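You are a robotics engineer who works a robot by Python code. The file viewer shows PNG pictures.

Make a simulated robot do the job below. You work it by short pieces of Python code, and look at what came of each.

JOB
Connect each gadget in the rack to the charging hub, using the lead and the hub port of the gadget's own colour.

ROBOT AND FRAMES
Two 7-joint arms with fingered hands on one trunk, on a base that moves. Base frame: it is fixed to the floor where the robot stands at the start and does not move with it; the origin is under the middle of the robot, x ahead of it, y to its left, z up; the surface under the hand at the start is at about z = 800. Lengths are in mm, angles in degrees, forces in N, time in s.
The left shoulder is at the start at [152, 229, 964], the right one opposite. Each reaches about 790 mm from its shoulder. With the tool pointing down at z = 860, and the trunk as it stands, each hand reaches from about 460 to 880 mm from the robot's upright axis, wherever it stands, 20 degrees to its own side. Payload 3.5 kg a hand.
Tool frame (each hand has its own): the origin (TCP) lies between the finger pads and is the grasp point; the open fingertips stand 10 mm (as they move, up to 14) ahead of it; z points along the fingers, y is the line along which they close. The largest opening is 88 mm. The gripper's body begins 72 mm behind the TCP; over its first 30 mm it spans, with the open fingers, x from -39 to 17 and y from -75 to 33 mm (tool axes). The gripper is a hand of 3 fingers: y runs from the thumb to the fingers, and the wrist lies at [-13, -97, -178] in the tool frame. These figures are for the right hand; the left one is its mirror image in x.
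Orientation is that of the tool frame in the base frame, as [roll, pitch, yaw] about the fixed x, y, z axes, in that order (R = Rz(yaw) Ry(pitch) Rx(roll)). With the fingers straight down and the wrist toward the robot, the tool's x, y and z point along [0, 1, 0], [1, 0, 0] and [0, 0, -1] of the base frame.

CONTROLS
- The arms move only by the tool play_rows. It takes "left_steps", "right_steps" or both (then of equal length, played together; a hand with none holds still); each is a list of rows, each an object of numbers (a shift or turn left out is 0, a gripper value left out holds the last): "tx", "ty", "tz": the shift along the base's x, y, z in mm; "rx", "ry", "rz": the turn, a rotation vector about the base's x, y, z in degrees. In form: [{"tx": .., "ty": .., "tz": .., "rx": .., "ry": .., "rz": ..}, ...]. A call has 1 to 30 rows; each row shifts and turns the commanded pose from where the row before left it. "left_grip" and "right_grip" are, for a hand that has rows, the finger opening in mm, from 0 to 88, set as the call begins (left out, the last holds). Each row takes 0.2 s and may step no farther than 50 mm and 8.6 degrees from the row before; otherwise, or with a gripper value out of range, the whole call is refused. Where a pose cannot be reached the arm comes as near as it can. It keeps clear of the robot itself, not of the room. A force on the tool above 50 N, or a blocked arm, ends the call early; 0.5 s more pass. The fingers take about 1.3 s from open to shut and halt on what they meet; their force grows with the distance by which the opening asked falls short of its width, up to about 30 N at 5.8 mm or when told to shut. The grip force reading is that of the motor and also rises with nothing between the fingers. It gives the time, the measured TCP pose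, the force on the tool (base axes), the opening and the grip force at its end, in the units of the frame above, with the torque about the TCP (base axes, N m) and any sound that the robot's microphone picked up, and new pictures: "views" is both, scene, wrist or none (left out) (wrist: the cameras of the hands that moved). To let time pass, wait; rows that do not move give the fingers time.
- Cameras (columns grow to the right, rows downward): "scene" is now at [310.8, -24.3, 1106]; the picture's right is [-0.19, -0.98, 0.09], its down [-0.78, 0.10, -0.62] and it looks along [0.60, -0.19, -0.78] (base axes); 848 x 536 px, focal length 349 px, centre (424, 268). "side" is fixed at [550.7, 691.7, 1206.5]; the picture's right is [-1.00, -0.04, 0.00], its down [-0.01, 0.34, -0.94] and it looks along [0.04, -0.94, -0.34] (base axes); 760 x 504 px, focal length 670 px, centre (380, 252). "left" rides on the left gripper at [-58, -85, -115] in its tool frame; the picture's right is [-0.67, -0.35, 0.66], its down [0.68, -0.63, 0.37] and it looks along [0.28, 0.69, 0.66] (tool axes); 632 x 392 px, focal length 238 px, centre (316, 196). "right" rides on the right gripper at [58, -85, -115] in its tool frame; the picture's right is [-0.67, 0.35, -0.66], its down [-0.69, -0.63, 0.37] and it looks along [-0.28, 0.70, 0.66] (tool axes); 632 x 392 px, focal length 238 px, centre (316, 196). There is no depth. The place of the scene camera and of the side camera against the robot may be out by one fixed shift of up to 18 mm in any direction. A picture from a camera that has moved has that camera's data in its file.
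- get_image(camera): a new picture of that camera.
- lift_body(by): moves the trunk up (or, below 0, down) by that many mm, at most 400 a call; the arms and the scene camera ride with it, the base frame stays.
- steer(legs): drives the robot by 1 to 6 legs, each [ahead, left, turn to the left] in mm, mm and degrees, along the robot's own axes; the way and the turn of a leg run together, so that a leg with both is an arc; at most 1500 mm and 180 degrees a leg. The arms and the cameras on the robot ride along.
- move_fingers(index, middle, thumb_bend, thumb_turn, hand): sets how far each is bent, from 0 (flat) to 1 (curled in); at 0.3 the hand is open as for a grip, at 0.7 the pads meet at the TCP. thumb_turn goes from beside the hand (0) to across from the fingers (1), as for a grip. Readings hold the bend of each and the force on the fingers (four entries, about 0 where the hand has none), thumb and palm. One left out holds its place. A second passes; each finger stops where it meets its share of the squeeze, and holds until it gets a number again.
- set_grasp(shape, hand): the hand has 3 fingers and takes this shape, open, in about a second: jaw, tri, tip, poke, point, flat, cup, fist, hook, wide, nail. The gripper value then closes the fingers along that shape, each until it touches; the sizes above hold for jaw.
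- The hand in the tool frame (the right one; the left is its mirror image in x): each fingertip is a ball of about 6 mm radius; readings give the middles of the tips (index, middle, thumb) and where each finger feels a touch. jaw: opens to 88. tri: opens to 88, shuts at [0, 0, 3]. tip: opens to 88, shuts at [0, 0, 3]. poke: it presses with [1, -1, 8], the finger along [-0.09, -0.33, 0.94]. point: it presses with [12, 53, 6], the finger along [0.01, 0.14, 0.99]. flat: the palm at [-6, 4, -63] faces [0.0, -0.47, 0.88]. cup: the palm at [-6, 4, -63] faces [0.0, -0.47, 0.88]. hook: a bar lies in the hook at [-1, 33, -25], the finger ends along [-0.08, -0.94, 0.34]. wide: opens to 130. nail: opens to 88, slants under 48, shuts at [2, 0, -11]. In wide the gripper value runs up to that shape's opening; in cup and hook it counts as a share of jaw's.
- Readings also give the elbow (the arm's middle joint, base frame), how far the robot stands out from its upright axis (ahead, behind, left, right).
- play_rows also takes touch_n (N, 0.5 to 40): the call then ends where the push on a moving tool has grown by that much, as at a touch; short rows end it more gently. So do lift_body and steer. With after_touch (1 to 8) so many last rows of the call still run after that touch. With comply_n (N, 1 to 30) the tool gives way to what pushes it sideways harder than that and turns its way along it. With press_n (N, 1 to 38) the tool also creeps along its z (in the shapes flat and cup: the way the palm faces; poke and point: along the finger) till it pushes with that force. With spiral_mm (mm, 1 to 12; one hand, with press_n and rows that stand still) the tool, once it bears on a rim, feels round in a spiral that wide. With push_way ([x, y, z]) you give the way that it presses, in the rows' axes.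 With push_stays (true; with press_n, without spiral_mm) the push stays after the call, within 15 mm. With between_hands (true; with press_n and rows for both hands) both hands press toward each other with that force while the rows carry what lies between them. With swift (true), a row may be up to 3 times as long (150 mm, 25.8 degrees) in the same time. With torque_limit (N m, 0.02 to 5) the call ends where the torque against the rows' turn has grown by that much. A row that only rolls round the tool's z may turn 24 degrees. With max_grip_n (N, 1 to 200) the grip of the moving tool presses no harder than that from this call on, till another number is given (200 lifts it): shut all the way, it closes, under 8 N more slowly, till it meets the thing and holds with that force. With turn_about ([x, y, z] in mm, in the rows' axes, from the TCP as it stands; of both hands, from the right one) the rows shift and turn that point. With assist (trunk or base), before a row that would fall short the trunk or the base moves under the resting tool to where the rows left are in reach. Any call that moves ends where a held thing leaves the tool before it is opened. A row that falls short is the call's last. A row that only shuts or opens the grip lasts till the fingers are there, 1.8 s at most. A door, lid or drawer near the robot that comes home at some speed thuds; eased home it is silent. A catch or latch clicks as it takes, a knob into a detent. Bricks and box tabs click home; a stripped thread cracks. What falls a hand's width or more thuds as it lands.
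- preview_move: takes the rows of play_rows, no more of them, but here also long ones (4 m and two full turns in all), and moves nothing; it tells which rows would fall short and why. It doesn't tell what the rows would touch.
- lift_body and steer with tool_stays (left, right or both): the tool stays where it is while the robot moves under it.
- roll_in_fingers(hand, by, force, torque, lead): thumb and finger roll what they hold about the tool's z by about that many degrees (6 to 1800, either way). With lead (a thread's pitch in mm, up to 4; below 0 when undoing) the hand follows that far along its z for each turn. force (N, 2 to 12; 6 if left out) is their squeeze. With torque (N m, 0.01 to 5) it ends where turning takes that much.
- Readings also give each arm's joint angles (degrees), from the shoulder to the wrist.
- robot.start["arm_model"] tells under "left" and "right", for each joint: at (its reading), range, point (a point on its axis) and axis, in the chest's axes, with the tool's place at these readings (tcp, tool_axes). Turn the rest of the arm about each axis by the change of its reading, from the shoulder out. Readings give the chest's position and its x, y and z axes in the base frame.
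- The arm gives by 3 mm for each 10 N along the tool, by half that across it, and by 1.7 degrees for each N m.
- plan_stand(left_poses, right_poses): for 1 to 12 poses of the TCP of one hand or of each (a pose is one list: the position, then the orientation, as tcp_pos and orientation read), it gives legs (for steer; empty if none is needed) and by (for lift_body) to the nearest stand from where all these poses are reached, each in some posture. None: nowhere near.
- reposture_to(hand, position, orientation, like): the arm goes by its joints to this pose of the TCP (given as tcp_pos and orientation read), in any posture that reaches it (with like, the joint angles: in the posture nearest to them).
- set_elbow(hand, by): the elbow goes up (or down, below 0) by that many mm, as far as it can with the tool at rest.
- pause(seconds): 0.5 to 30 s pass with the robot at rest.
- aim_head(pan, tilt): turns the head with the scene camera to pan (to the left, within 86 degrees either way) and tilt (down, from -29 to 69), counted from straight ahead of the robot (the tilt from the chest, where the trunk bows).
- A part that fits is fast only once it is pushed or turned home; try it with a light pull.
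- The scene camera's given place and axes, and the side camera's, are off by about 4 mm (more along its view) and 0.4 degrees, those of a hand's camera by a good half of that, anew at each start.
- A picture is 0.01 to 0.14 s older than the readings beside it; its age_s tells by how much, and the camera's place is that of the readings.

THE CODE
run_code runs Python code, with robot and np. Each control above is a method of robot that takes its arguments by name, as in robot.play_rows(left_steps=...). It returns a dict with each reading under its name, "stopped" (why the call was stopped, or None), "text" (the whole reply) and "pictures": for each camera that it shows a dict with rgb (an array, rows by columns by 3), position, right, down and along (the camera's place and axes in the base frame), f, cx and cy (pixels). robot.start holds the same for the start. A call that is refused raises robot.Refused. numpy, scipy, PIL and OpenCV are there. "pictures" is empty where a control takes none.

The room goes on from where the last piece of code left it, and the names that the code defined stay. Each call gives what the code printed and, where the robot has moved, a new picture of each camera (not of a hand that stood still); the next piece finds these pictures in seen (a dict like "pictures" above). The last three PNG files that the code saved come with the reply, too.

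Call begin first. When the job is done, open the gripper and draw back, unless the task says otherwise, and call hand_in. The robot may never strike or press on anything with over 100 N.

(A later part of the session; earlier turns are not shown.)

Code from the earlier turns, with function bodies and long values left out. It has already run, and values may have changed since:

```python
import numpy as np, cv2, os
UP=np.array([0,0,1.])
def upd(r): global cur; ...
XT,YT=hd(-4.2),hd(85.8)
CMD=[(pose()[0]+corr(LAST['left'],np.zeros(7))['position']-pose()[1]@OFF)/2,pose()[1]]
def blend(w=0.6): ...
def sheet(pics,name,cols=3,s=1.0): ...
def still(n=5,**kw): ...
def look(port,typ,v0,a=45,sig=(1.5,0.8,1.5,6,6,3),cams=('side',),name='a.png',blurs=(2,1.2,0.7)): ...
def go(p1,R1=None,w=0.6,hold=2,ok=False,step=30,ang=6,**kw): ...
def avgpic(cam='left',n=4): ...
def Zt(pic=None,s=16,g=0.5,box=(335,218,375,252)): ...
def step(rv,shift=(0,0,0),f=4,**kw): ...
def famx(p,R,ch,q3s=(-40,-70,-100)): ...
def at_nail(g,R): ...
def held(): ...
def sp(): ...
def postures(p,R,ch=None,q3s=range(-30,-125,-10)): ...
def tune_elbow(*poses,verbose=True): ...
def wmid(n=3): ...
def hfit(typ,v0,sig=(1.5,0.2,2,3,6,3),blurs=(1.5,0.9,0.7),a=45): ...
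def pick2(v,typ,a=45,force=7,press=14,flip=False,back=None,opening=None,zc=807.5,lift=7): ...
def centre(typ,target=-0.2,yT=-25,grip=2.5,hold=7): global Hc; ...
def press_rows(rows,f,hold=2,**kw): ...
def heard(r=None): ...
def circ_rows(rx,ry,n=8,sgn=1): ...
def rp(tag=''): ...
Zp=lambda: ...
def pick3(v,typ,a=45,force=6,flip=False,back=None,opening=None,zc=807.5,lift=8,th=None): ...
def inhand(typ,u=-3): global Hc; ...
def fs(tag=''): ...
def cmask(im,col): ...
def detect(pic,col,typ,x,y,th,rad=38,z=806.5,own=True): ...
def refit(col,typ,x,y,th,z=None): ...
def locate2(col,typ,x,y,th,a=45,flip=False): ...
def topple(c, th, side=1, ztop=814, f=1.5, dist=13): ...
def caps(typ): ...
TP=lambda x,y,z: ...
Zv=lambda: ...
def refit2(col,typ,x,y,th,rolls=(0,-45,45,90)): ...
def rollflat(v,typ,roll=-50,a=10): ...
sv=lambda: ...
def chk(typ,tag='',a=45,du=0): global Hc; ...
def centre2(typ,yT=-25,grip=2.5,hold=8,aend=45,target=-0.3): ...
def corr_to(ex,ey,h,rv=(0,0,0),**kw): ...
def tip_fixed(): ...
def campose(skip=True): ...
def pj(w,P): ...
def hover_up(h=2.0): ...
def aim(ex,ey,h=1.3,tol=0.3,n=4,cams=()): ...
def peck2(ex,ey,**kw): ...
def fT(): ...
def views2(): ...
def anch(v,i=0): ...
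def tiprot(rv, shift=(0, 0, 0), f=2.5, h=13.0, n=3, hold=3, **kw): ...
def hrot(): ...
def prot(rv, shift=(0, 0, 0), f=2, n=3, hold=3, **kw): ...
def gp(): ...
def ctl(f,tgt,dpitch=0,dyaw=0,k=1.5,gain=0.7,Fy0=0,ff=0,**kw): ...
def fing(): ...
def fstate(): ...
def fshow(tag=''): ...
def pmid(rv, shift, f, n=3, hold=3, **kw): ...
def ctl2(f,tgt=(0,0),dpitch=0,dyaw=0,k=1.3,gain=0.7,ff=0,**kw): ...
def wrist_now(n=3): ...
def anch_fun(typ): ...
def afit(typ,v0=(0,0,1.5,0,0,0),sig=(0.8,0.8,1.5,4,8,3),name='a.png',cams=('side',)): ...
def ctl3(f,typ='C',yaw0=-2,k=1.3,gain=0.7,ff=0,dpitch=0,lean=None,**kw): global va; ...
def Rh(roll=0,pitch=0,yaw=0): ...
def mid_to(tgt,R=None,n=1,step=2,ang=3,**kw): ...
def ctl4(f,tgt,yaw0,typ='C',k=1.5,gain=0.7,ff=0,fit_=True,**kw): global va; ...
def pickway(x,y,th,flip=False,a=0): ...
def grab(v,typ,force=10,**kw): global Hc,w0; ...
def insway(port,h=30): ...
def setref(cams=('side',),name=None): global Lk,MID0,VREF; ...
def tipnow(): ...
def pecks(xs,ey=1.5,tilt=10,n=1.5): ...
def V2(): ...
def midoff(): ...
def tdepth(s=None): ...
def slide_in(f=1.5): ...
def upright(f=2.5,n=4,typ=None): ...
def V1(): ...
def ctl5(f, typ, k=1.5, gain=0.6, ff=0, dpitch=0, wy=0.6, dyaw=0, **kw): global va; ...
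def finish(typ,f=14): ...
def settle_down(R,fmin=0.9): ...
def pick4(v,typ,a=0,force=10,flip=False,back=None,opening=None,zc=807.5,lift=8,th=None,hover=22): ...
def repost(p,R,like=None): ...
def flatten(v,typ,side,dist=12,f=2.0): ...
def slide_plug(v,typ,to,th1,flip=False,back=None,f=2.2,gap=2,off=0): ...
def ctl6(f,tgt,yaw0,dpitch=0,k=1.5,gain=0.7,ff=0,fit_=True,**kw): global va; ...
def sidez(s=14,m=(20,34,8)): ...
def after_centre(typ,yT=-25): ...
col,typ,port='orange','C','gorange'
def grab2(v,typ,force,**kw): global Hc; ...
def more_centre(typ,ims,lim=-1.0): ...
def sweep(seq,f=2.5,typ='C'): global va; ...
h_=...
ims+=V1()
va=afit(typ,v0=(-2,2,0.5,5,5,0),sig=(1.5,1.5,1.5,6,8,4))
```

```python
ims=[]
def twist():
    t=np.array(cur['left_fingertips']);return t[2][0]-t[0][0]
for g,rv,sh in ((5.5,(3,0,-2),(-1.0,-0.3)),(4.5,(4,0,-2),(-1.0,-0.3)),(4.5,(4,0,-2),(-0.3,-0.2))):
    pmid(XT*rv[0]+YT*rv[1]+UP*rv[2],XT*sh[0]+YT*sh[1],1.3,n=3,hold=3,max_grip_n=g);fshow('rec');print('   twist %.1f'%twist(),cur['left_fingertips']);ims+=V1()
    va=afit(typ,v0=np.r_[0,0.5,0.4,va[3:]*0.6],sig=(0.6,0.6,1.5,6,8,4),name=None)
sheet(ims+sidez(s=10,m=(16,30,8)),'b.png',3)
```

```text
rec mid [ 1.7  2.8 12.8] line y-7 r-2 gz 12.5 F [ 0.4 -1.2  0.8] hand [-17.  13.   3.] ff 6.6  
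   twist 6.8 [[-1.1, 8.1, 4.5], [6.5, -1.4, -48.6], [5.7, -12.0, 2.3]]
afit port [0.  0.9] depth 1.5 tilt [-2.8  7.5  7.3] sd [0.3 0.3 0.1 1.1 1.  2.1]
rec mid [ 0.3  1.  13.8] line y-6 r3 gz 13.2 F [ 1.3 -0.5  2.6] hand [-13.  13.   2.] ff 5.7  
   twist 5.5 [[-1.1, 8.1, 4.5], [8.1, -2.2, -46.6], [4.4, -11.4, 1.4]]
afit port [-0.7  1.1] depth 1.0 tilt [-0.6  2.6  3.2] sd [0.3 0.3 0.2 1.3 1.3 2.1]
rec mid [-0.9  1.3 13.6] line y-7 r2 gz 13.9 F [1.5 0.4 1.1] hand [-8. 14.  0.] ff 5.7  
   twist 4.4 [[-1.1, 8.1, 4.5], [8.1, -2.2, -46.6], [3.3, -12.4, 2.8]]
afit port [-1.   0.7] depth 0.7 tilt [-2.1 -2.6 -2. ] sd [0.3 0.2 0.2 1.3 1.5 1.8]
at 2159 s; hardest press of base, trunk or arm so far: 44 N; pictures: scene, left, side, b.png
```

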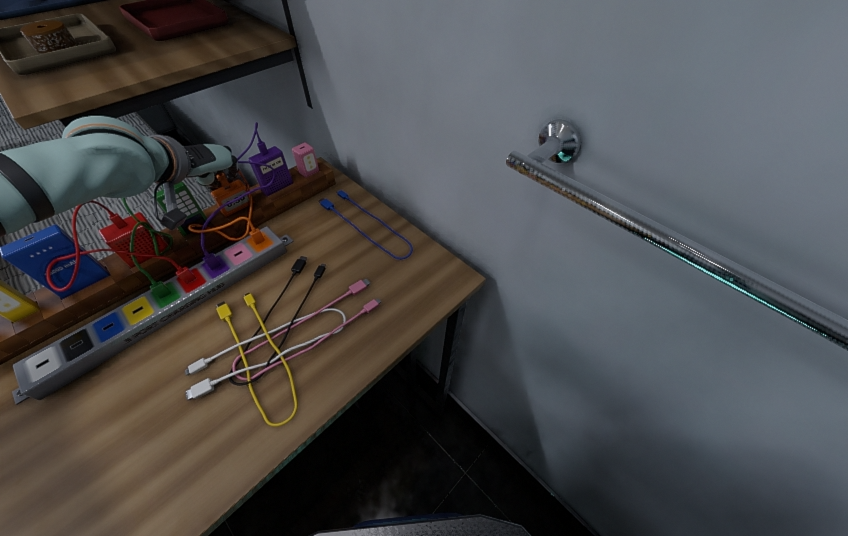

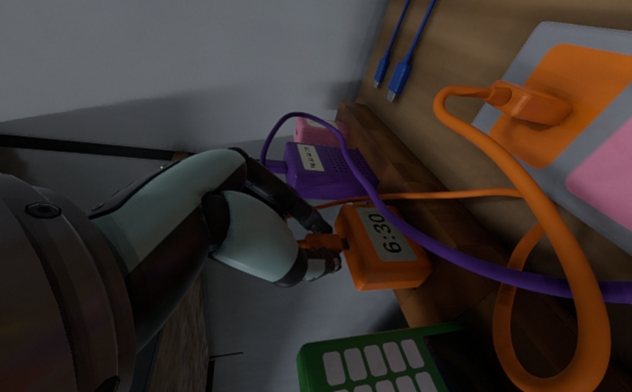

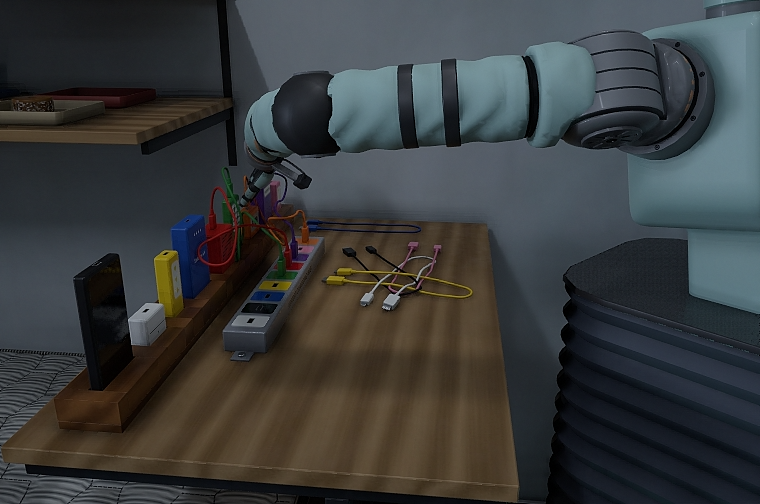

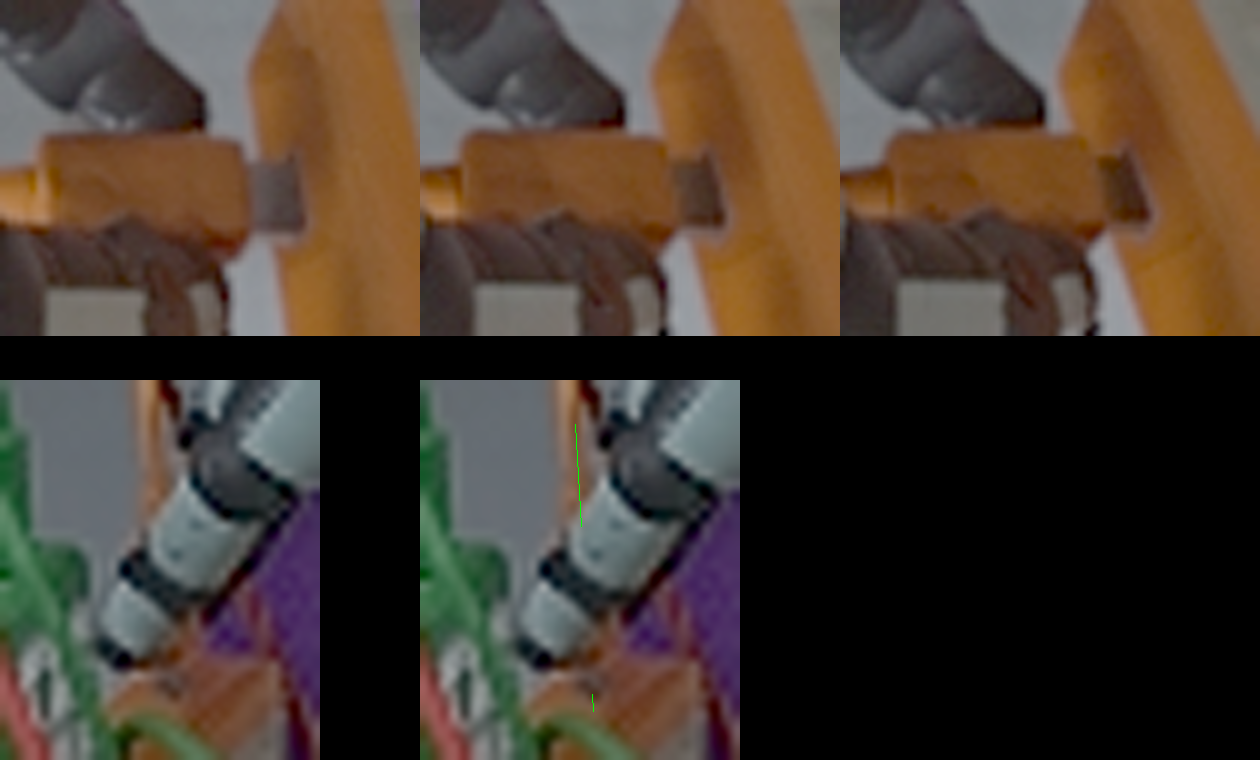

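```python
def ctl7(f,tgt,dpitch=0,tw0=0,k=1.5,kt=1.4,gain=0.6,fit_=True,**kw):
    # midpoint over the port; load share by turning about tool x; pinch twist by turning about tool z
    global va
    s=fstate();F=fT();d=np.clip(gain*(np.array(tgt)-s['mid'][:2]),-1.0,1.0);R=CMD[1]
    ax=R[:,0]*np.sign(R[:,0]@XT);share=float(np.clip(k*(F[1]-d[1]*0.7),-2.5,2.5));tw=float(np.clip(kt*(twist()-tw0),-4,4))
    pmid(ax*share+R[:,2]*tw+YT*dpitch,XT*d[0]+YT*d[1],f,**kw);hd_=bool(heard());s=fshow('f%.1f tw %.1f'%(f,twist()))
    if fit_: va=afit(typ,v0=np.r_[0,0.3,va[2],va[3:]*0.5],sig=(0.5,0.5,1.5,4,8,3),name=None)
    ims.extend(V1());return hd_
ims=[]
ctl7(1.6,(0.2,0.8))
for i in range(3): ctl7(1.8,(0.2,0.8),dpitch=4)
sheet(ims+sidez(s=10,m=(16,30,8)),'b.png',3)
```

```text
f1.6 tw 4.4 mid [-0.5  1.9 13.9] line y-9 r5 gz 14.1 F [ 0.7 -0.5  1.7] hand [-5. 13. -2.] ff 6.1  
afit port [-0.8  0.8] depth 0.8 tilt [-4.5 -1.8 -0. ] sd [0.2 0.2 0.3 1.7 1.8 1.9]
f1.8 tw 4.4 mid [ 0.7  2.  13.7] line y-13 r6 gz 13.9 F [ 1.1 -0.1  1.8] hand [-3. 17. -5.] ff 6.0  
afit port [-0.9  1.1] depth 0.8 tilt [-3.5  1.2  0.2] sd [0.2 0.2 0.4 2.  2.  1.7]
f1.8 tw 4.4 mid [ 0.1  1.  13.2] line y-17 r8 gz 13.5 F [1.3 0.1 2. ] hand [-0. 21. -8.] ff 5.4  
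afit port [-1.5  0.5] depth 0.6 tilt [-1.4  1.4 -1.2] sd [0.2 0.3 0.4 2.  1.8 1.7]
f1.8 tw 3.6 mid [-0.9  1.8 13.2] line y-19 r7 gz 13.7 F [1.3 0.3 2. ] hand [  2.  25. -11.] ff 5.5  
afit port [-1.6 -0.2] depth 1.8 tilt [-0.3  3.  -5. ] sd [0.2 0.3 0.4 1.6 1.4 1.6]
at 2164 s; hardest press of base, trunk or arm so far: 44 N; pictures: scene, left, side, b.png
```

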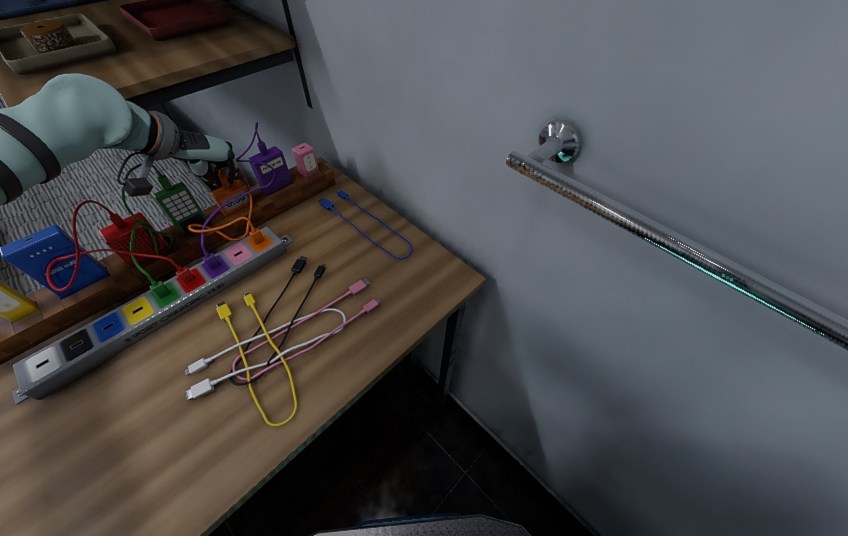

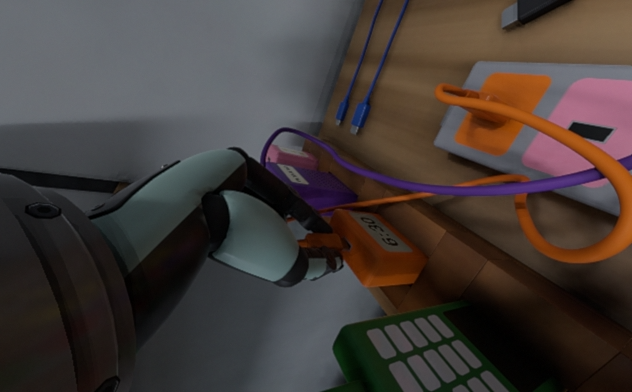

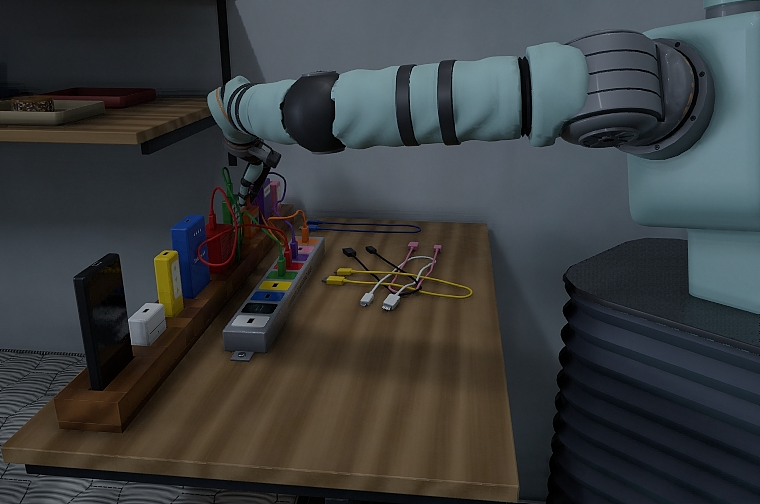

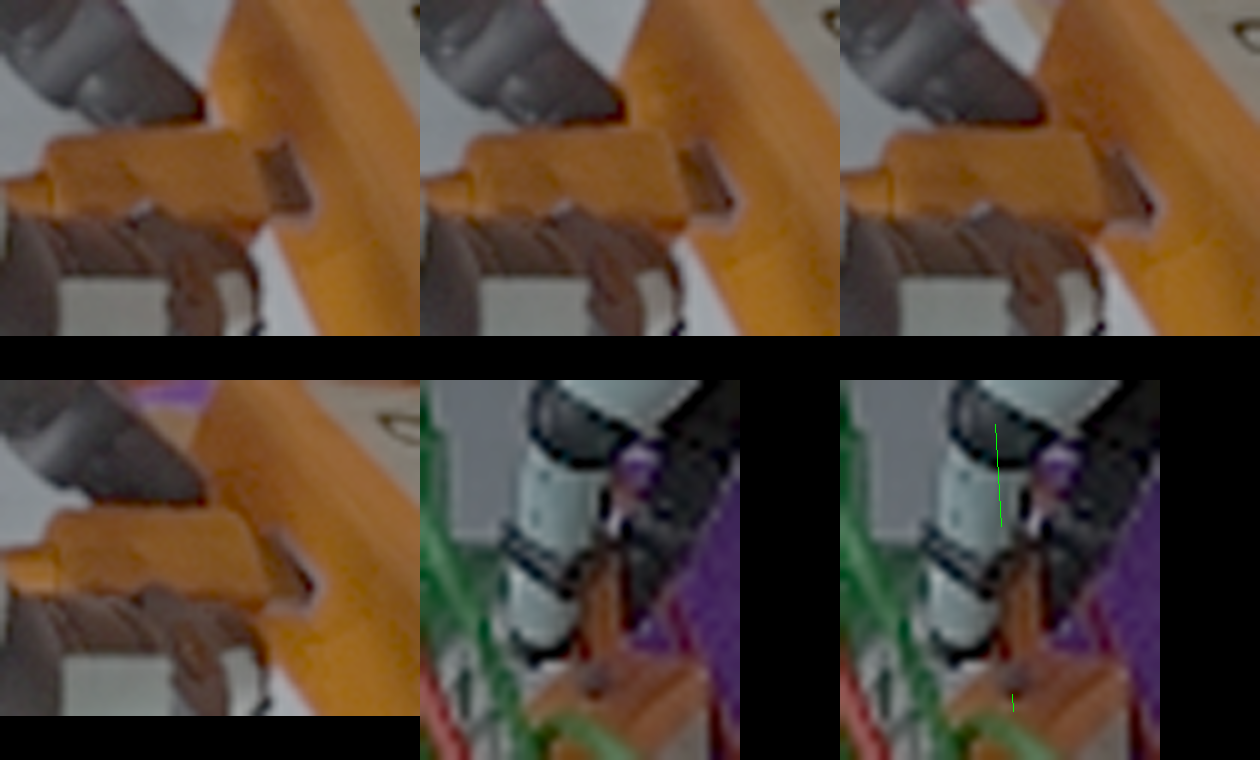

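```python
ims=[]
for i in range(2):
    s=fstate();d=np.clip(0.6*(np.array((0.0,1.0))-s['mid'][:2]),-0.8,0.8)
    pmid(UP*4.5-XT*2,XT*d[0]+YT*d[1],1.8,n=3,hold=3);fshow('back tw %.1f'%twist());ims+=V1()
    va=afit(typ,v0=np.r_[0,0.3,1,va[3:]*0.5],sig=(0.5,0.5,1.5,4,8,3),name='a.png')
sheet(ims+sidez(s=10,m=(16,30,8)),'b.png',4)
```

```text
back tw 4.0 mid [ 0.6  0.9 12.8] line y-16 r4 gz 13.6 F [1.1 0.7 2. ] hand [-1. 25. -7.] ff 5.4  
afit port [-1.6  0.5] depth 0.3 tilt [-0.9  4.3 -4.5] sd [0.2 0.3 0.4 1.7 1.7 1.8]
back tw 4.0 mid [-0.   1.5 12.9] line y-12 r2 gz 13.8 F [0.9 1.  1.2] hand [-4. 24. -3.] ff 5.3  
afit port [-1.6  0.6] depth 0.5 tilt [ 0.2  4.4 -1.9] sd [0.2 0.3 0.4 2.  2.1 1.9]
at 2167 s; hardest press of base, trunk or arm so far: 44 N; pictures: scene, left, side, a.png, b.png
```

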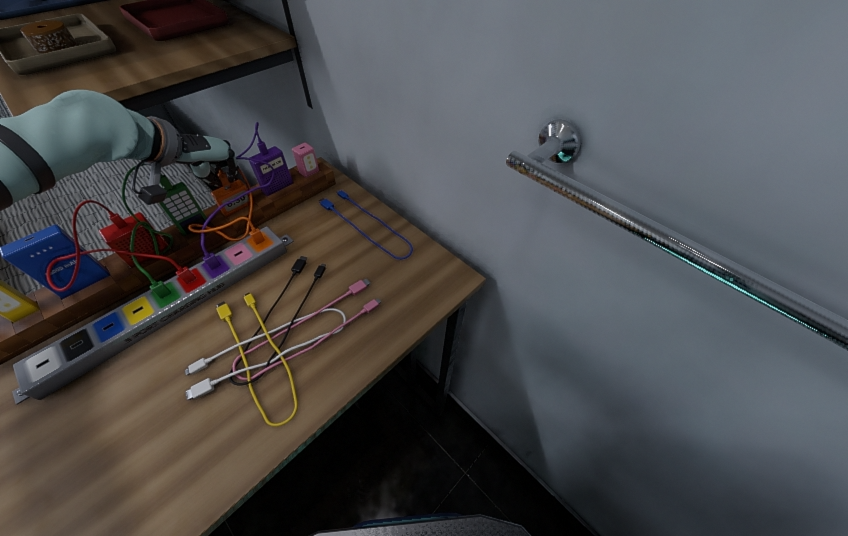

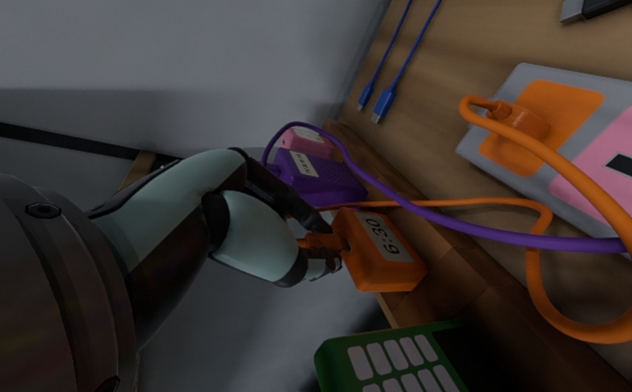

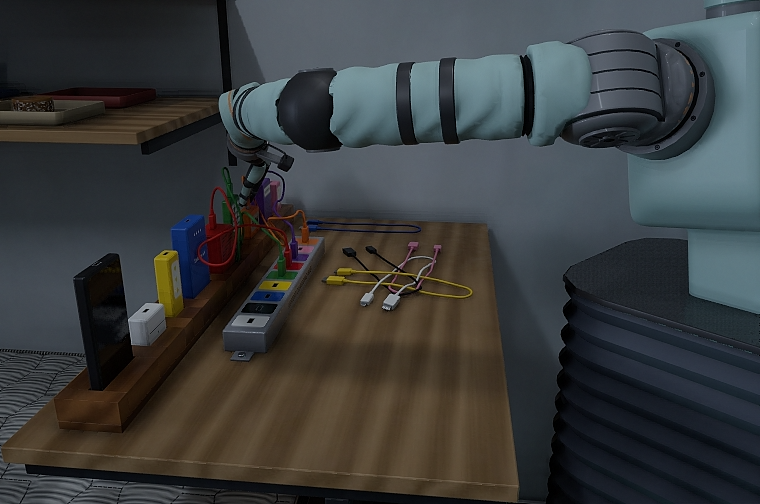

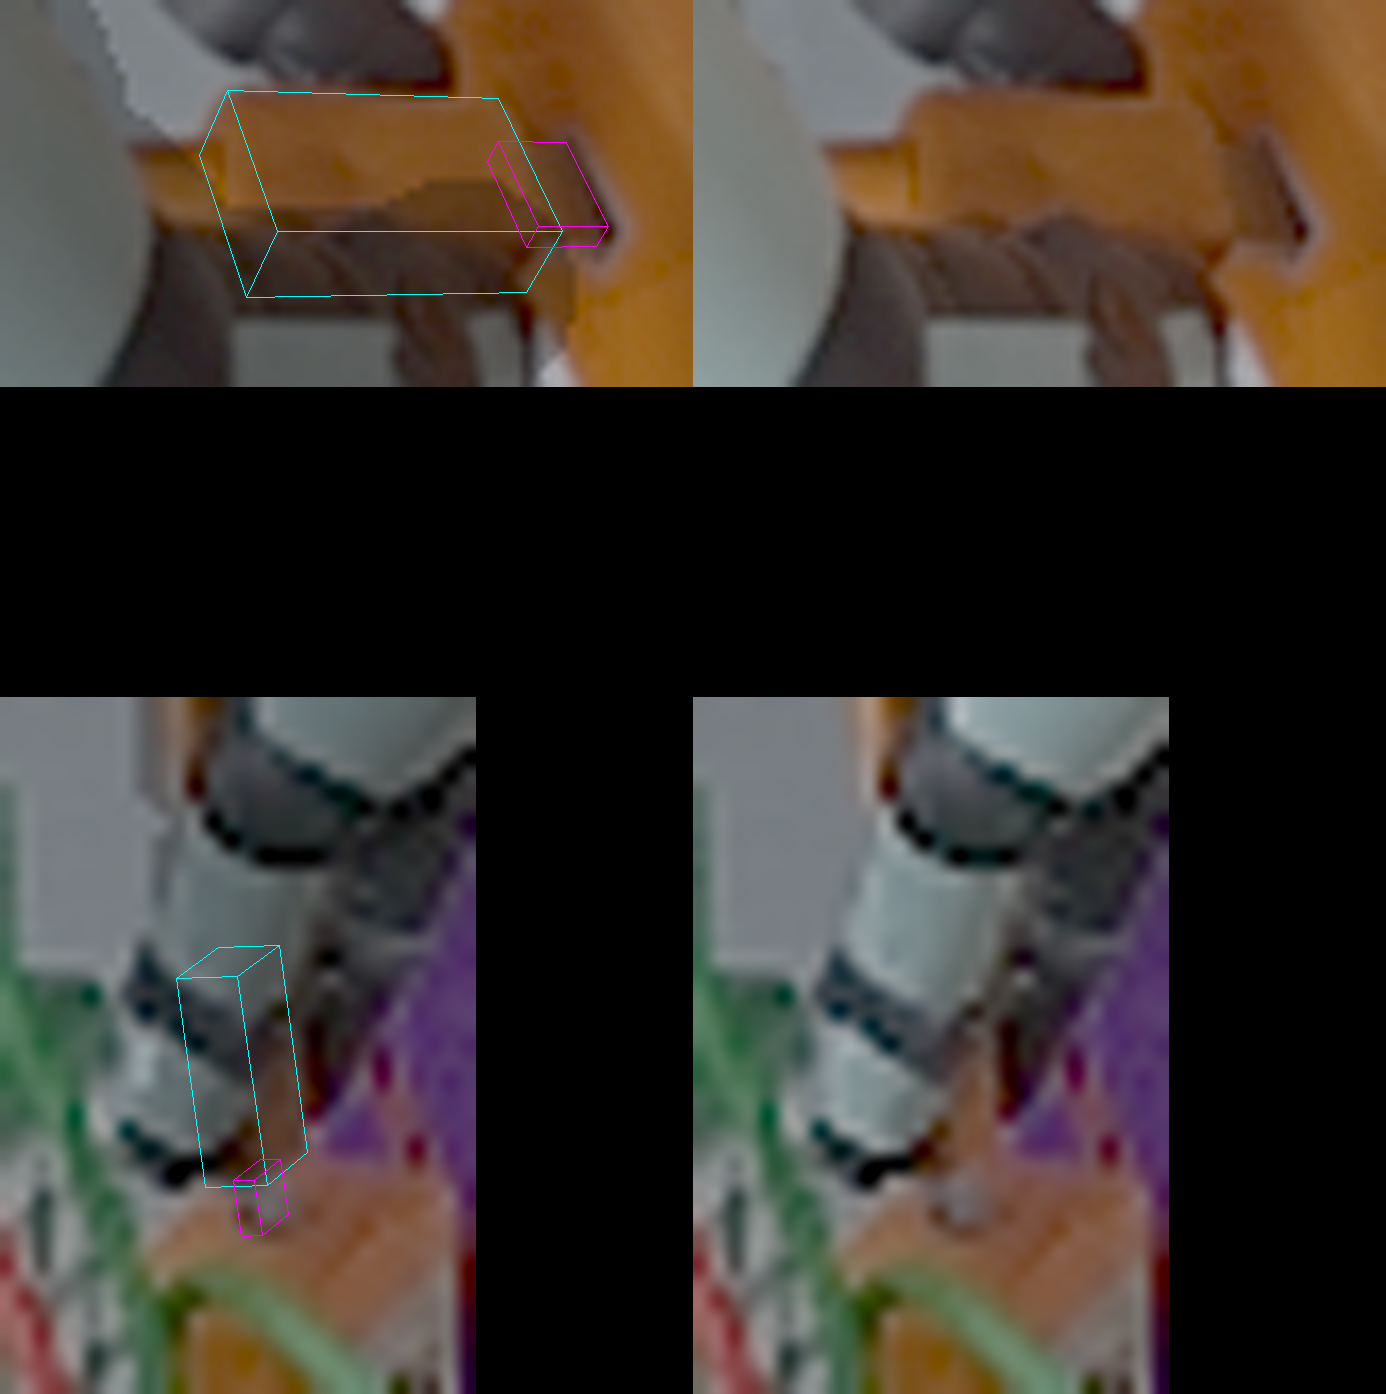

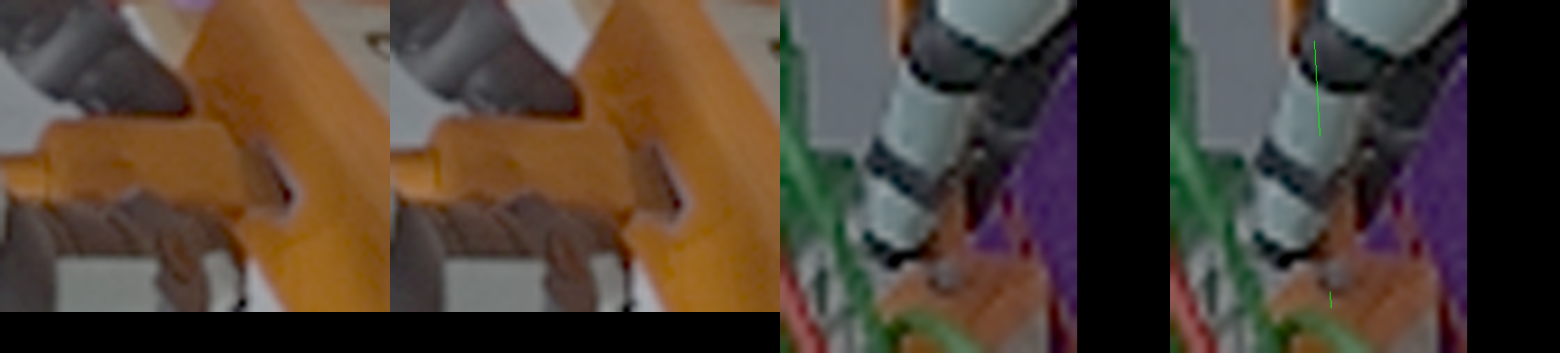

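```python
ims=[]
for rz,f in ((3.5,1.8),(3,2.2),(0,3.2)):
    s=fstate();F=fT();d=np.clip(0.6*(np.array((-0.7,1.2))-s['mid'][:2]),-0.8,0.8);R=CMD[1];ax=R[:,0]*np.sign(R[:,0]@XT)
    pmid(UP*rz+ax*float(np.clip(1.2*F[1],-2,2)),XT*d[0]+YT*d[1],f,n=3,hold=3);fshow('back tw %.1f'%twist());ims+=V2()
    va=afit(typ,v0=np.r_[0,0.3,1,va[3:]*0.5],sig=(0.5,0.5,1.5,4,8,3),name=None)
sheet(ims,'b.png',3)
```

```text
back tw 4.0 mid [-0.4  0.2 13. ] line y-7 r3 gz 13.8 F [0.6 0.7 1.4] hand [-4. 24.  1.] ff 5.3  
afit port [-2.   0.4] depth 0.1 tilt [ 0.9  3.1 -2.3] sd [0.2 0.2 0.4 1.9 2.1 2. ]
back tw 4.0 mid [-1.1 -0.1 13.3] line y-4 r3 gz 14.1 F [0.7 0.1 1.4] hand [-3. 24.  4.] ff 5.7  
afit port [-2.  -0.1] depth 0.0 tilt [ 2.7  4.2 -4.8] sd [0.2 0.2 0.4 1.5 1.9 2. ]
back tw 4.0 mid [-0.2 -0.1 12.5] line y-4 r3 gz 13.3 F [ 0.4 -0.3  3.3] hand [-3. 24.  4.] ff 5.9  
afit port [-1.8 -0.3] depth 0.7 tilt [ 1.6  5.  -4.8] sd [0.3 0.3 0.4 1.5 1.8 2.2]
at 2171 s; hardest press of base, trunk or arm so far: 44 N; pictures: scene, left, side, b.png
```

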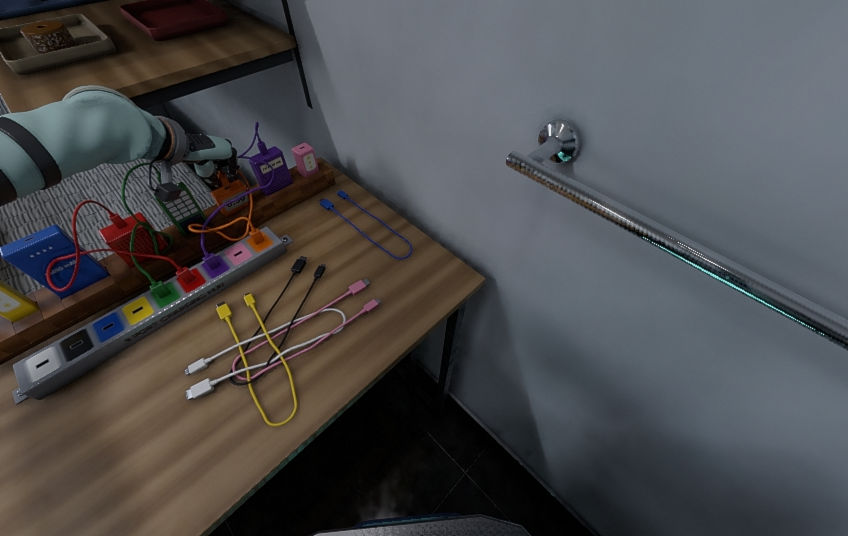

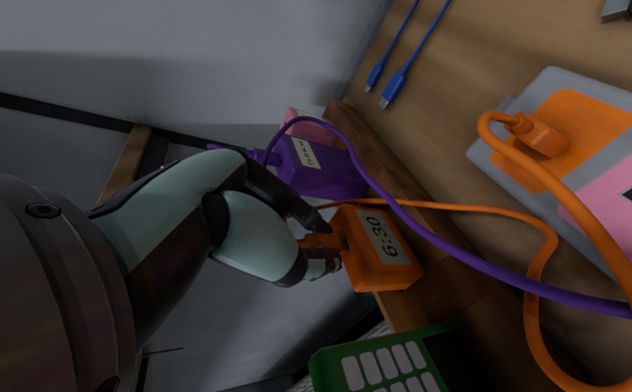

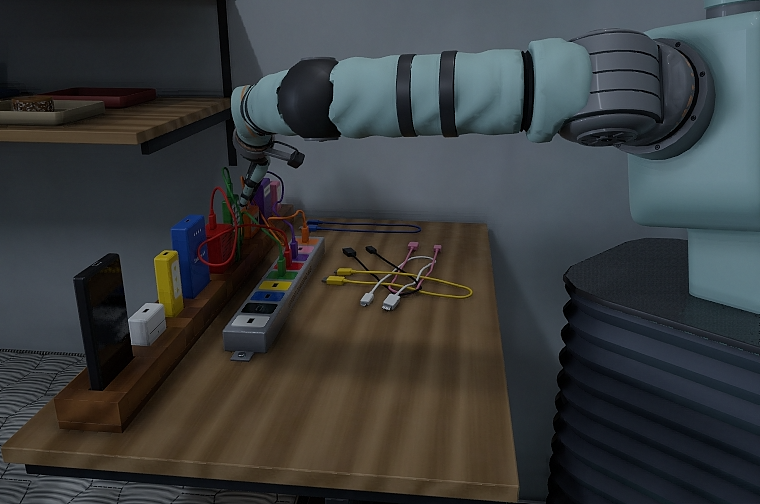

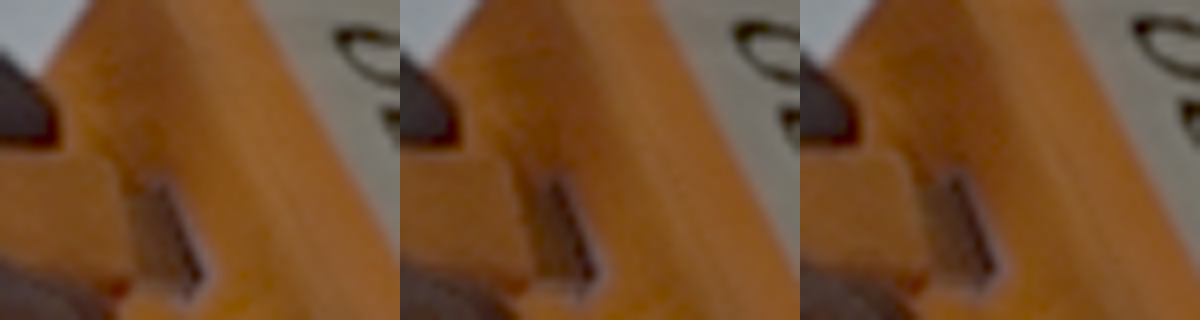

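```python
ims=[]
def V3(): return [Zt(avgpic(n=3),12,0.45,box=(328,226,362,260))]
ims+=V3()
pmid([0,0,0],[0,0,0],1,n=1,hold=4);fshow('ease');ims+=V3()
for i in range(2):
    pmid(YT*1.5,-XT*0.8,1,n=2,hold=3);fshow('pull');ims+=V3()
pmid([0,0,0],[0,0,0],2.5,n=1,hold=4);fshow('press');ims+=V3()
va=afit(typ,v0=np.r_[0,0.3,1,va[3:]*0.5],sig=(0.5,0.5,1.5,4,8,3),name=None)
sheet(ims,'b.png',3)
```

```text
ease mid [-0.4 -0.4 13. ] line y-4 r3 gz 13.8 F [ 0.7 -0.1  1.6] hand [-3. 24.  4.] ff 5.7  
pull mid [-2.1  1.3 13.6] line y-4 r3 gz 14.4 F [1.1 0.2 2.2] hand [-3. 26.  4.] ff 6.0  
pull mid [-2.6  0.5 13.2] line y-5 r3 gz 14.0 F [1.2 0.3 0.9] hand [-3. 27.  4.] ff 5.7  
press mid [-2.7  0.3 13.1] line y-5 r3 gz 14.0 F [0.7 0.3 1.8] hand [-3. 27.  4.] ff 5.7  
afit port [-1.1 -1. ] depth 1.9 tilt [ 3.9  4.1 -6.3] sd [0.3 0.3 0.4 1.4 1.7 2.3]
at 2177 s; hardest press of base, trunk or arm so far: 44 N; pictures: scene, side, b.png
```

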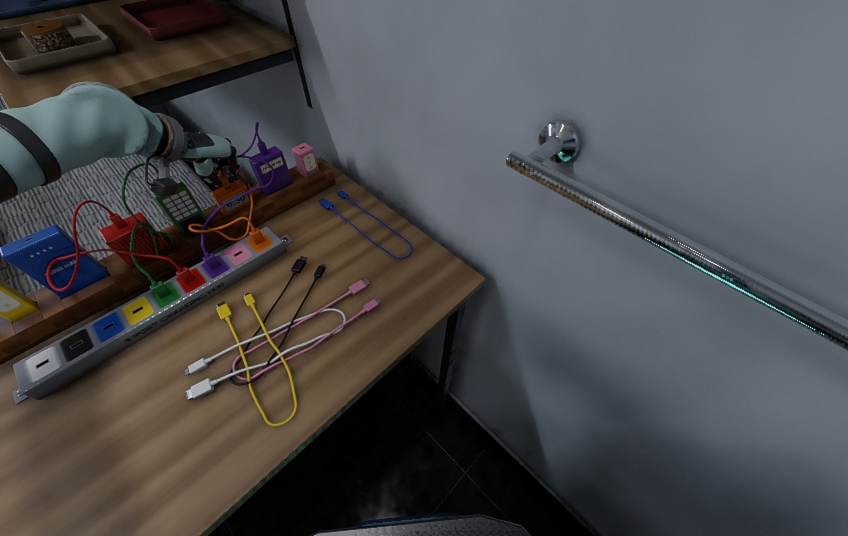

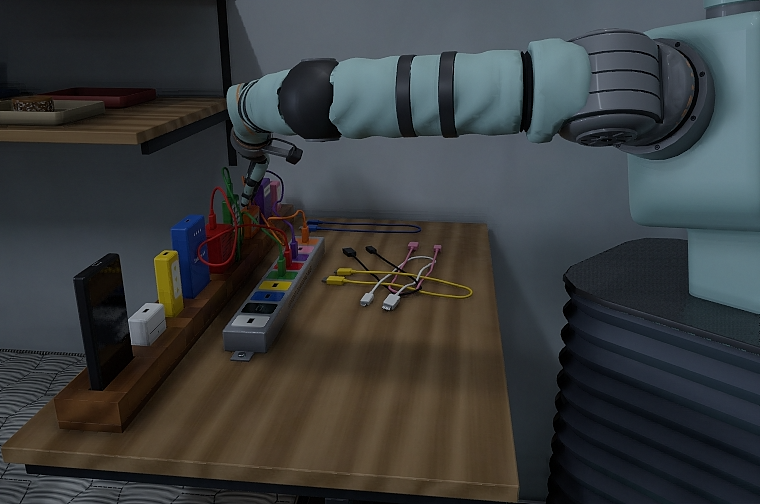

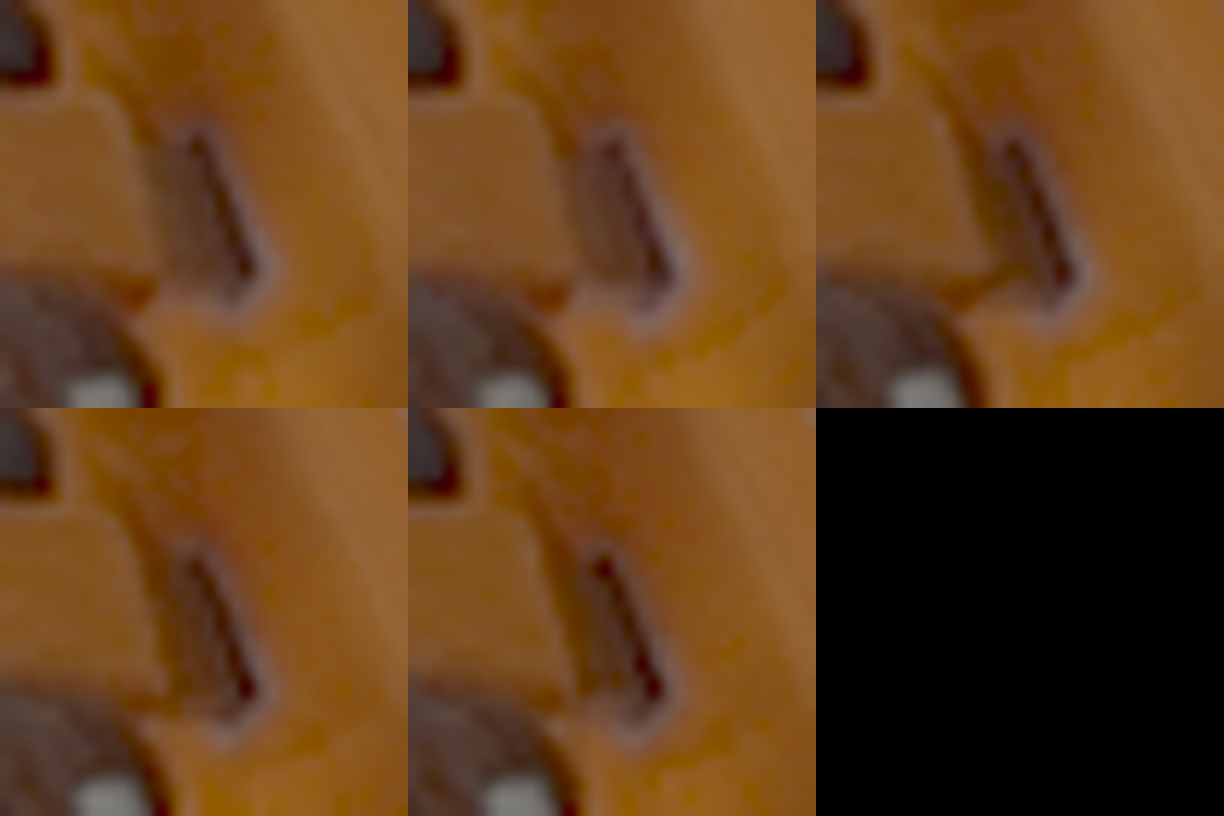

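```python
ims=[]
pmid(-YT*2,XT*2.0,1,n=3,hold=3);fshow('up tw %.1f'%twist());ims+=V1()
for g in (3.5,2.5):
    pmid([0,0,0],[0,0,0],1,n=1,hold=4,max_grip_n=g);fshow('g%.1f tw %.1f'%(g,twist()));print(cur['left_fingertips']);ims+=V1()
sheet(ims+V3(),'b.png',4)
```

```text
up tw 3.3 mid [-0.8  1.7 13.7] line y-2 r7 gz 14.0 F [ 0.3 -0.   0.2] hand [-3. 25.  4.] ff 6.2  
g3.5 tw 2.4 mid [-1.8  2.5 13.5] line y0 r4 gz 14.0 F [ 0.3 -0.1  1.7] hand [-3. 25.  4.] ff 5.1  
[[-1.6, 7.7, 4.0], [8.1, -2.2, -46.6], [0.8, -13.7, 2.5]]
g2.5 tw 2.3 mid [-1.9  2.2 12.7] line y1 r5 gz 13.4 F [0.2 0.2 1.3] hand [-3. 25.  4.] ff 4.2  
[[-1.5, 7.8, 4.6], [6.6, -3.6, -44.1], [0.8, -13.7, 2.5]]
at 2184 s; hardest press of base, trunk or arm so far: 44 N; pictures: scene, side, b.png
```

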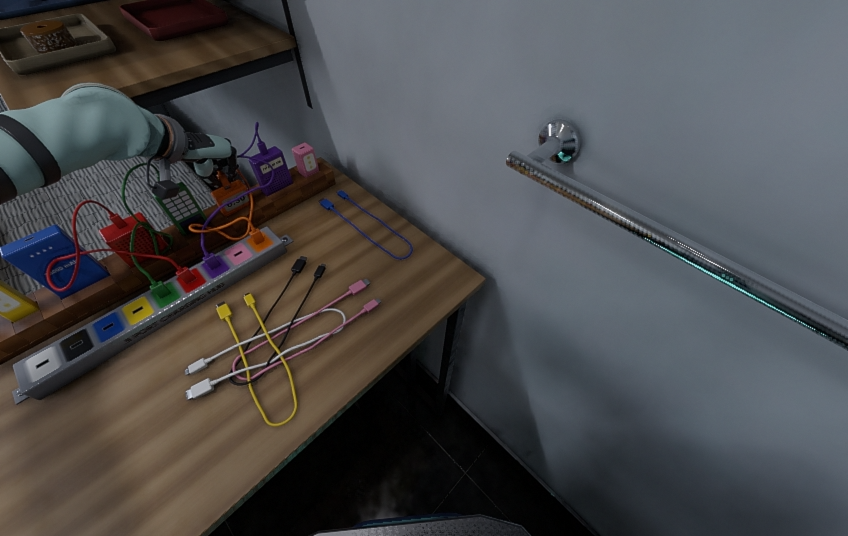

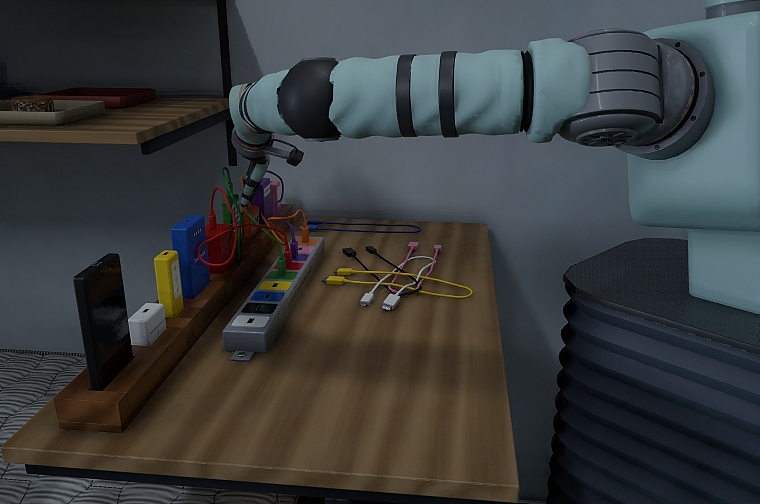

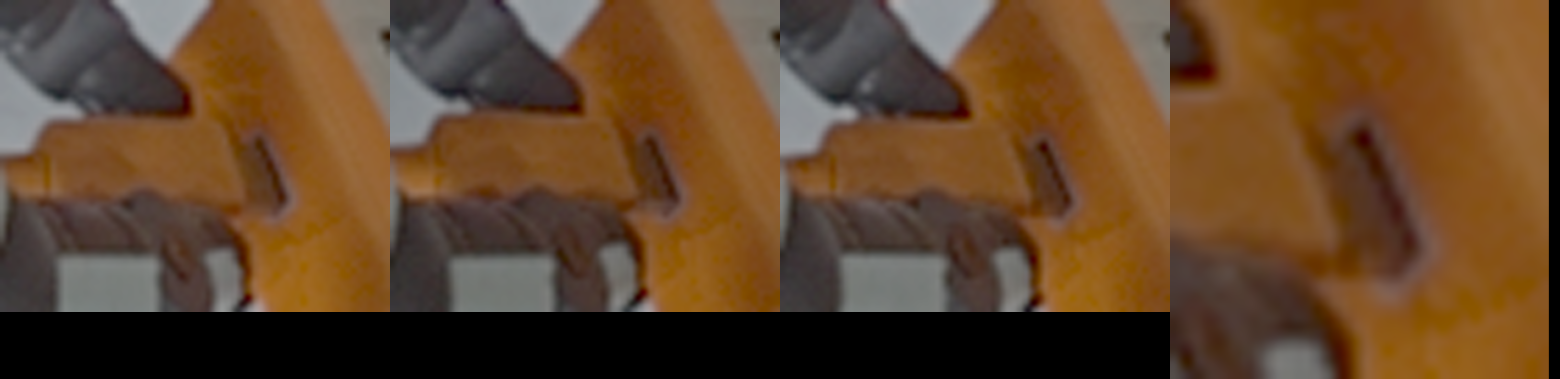

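```python
pmid([0,0,0],[0,0,0],1,n=1,hold=4,max_grip_n=6);fshow('g6 tw %.1f'%twist())
still(1);blend(1.0);go(CMD[0]+[0,0,9],step=2,w=0.3);fshow('air tw %.1f'%twist())
Lk=look(port,typ,[-2.5,-2,1,0,0,0],a=70,sig=(2,0.6,1.5,6,8,4),cams=('side',))
```

```text
g6 tw 3.3 mid [-0.9  2.2 12.6] line y-3 r3 gz 13.1 F [0.3 0.1 0.7] hand [-3. 25.  4.] ff 7.4  
air tw 2.9 mid [-0.8  1.3 22. ] line y-2 r3 gz 22.6 F [ 0.2  0.2 -1. ] hand [-3. 25.  4.] ff 7.3  
no ports seen
hand [-3.  -2.3 -0.2  1.9 -7.  -2.8] shift [0.1 0.  0.1] | tip-port (x,y,z) [-3.02, 1.07, 8.11] tilt [0.8 7.5 2.8] tool-cmd [ 0.1 -0.5 -0. ]
at 2187 s; hardest press of base, trunk or arm so far: 44 N; pictures: scene, left, side, a.png
```

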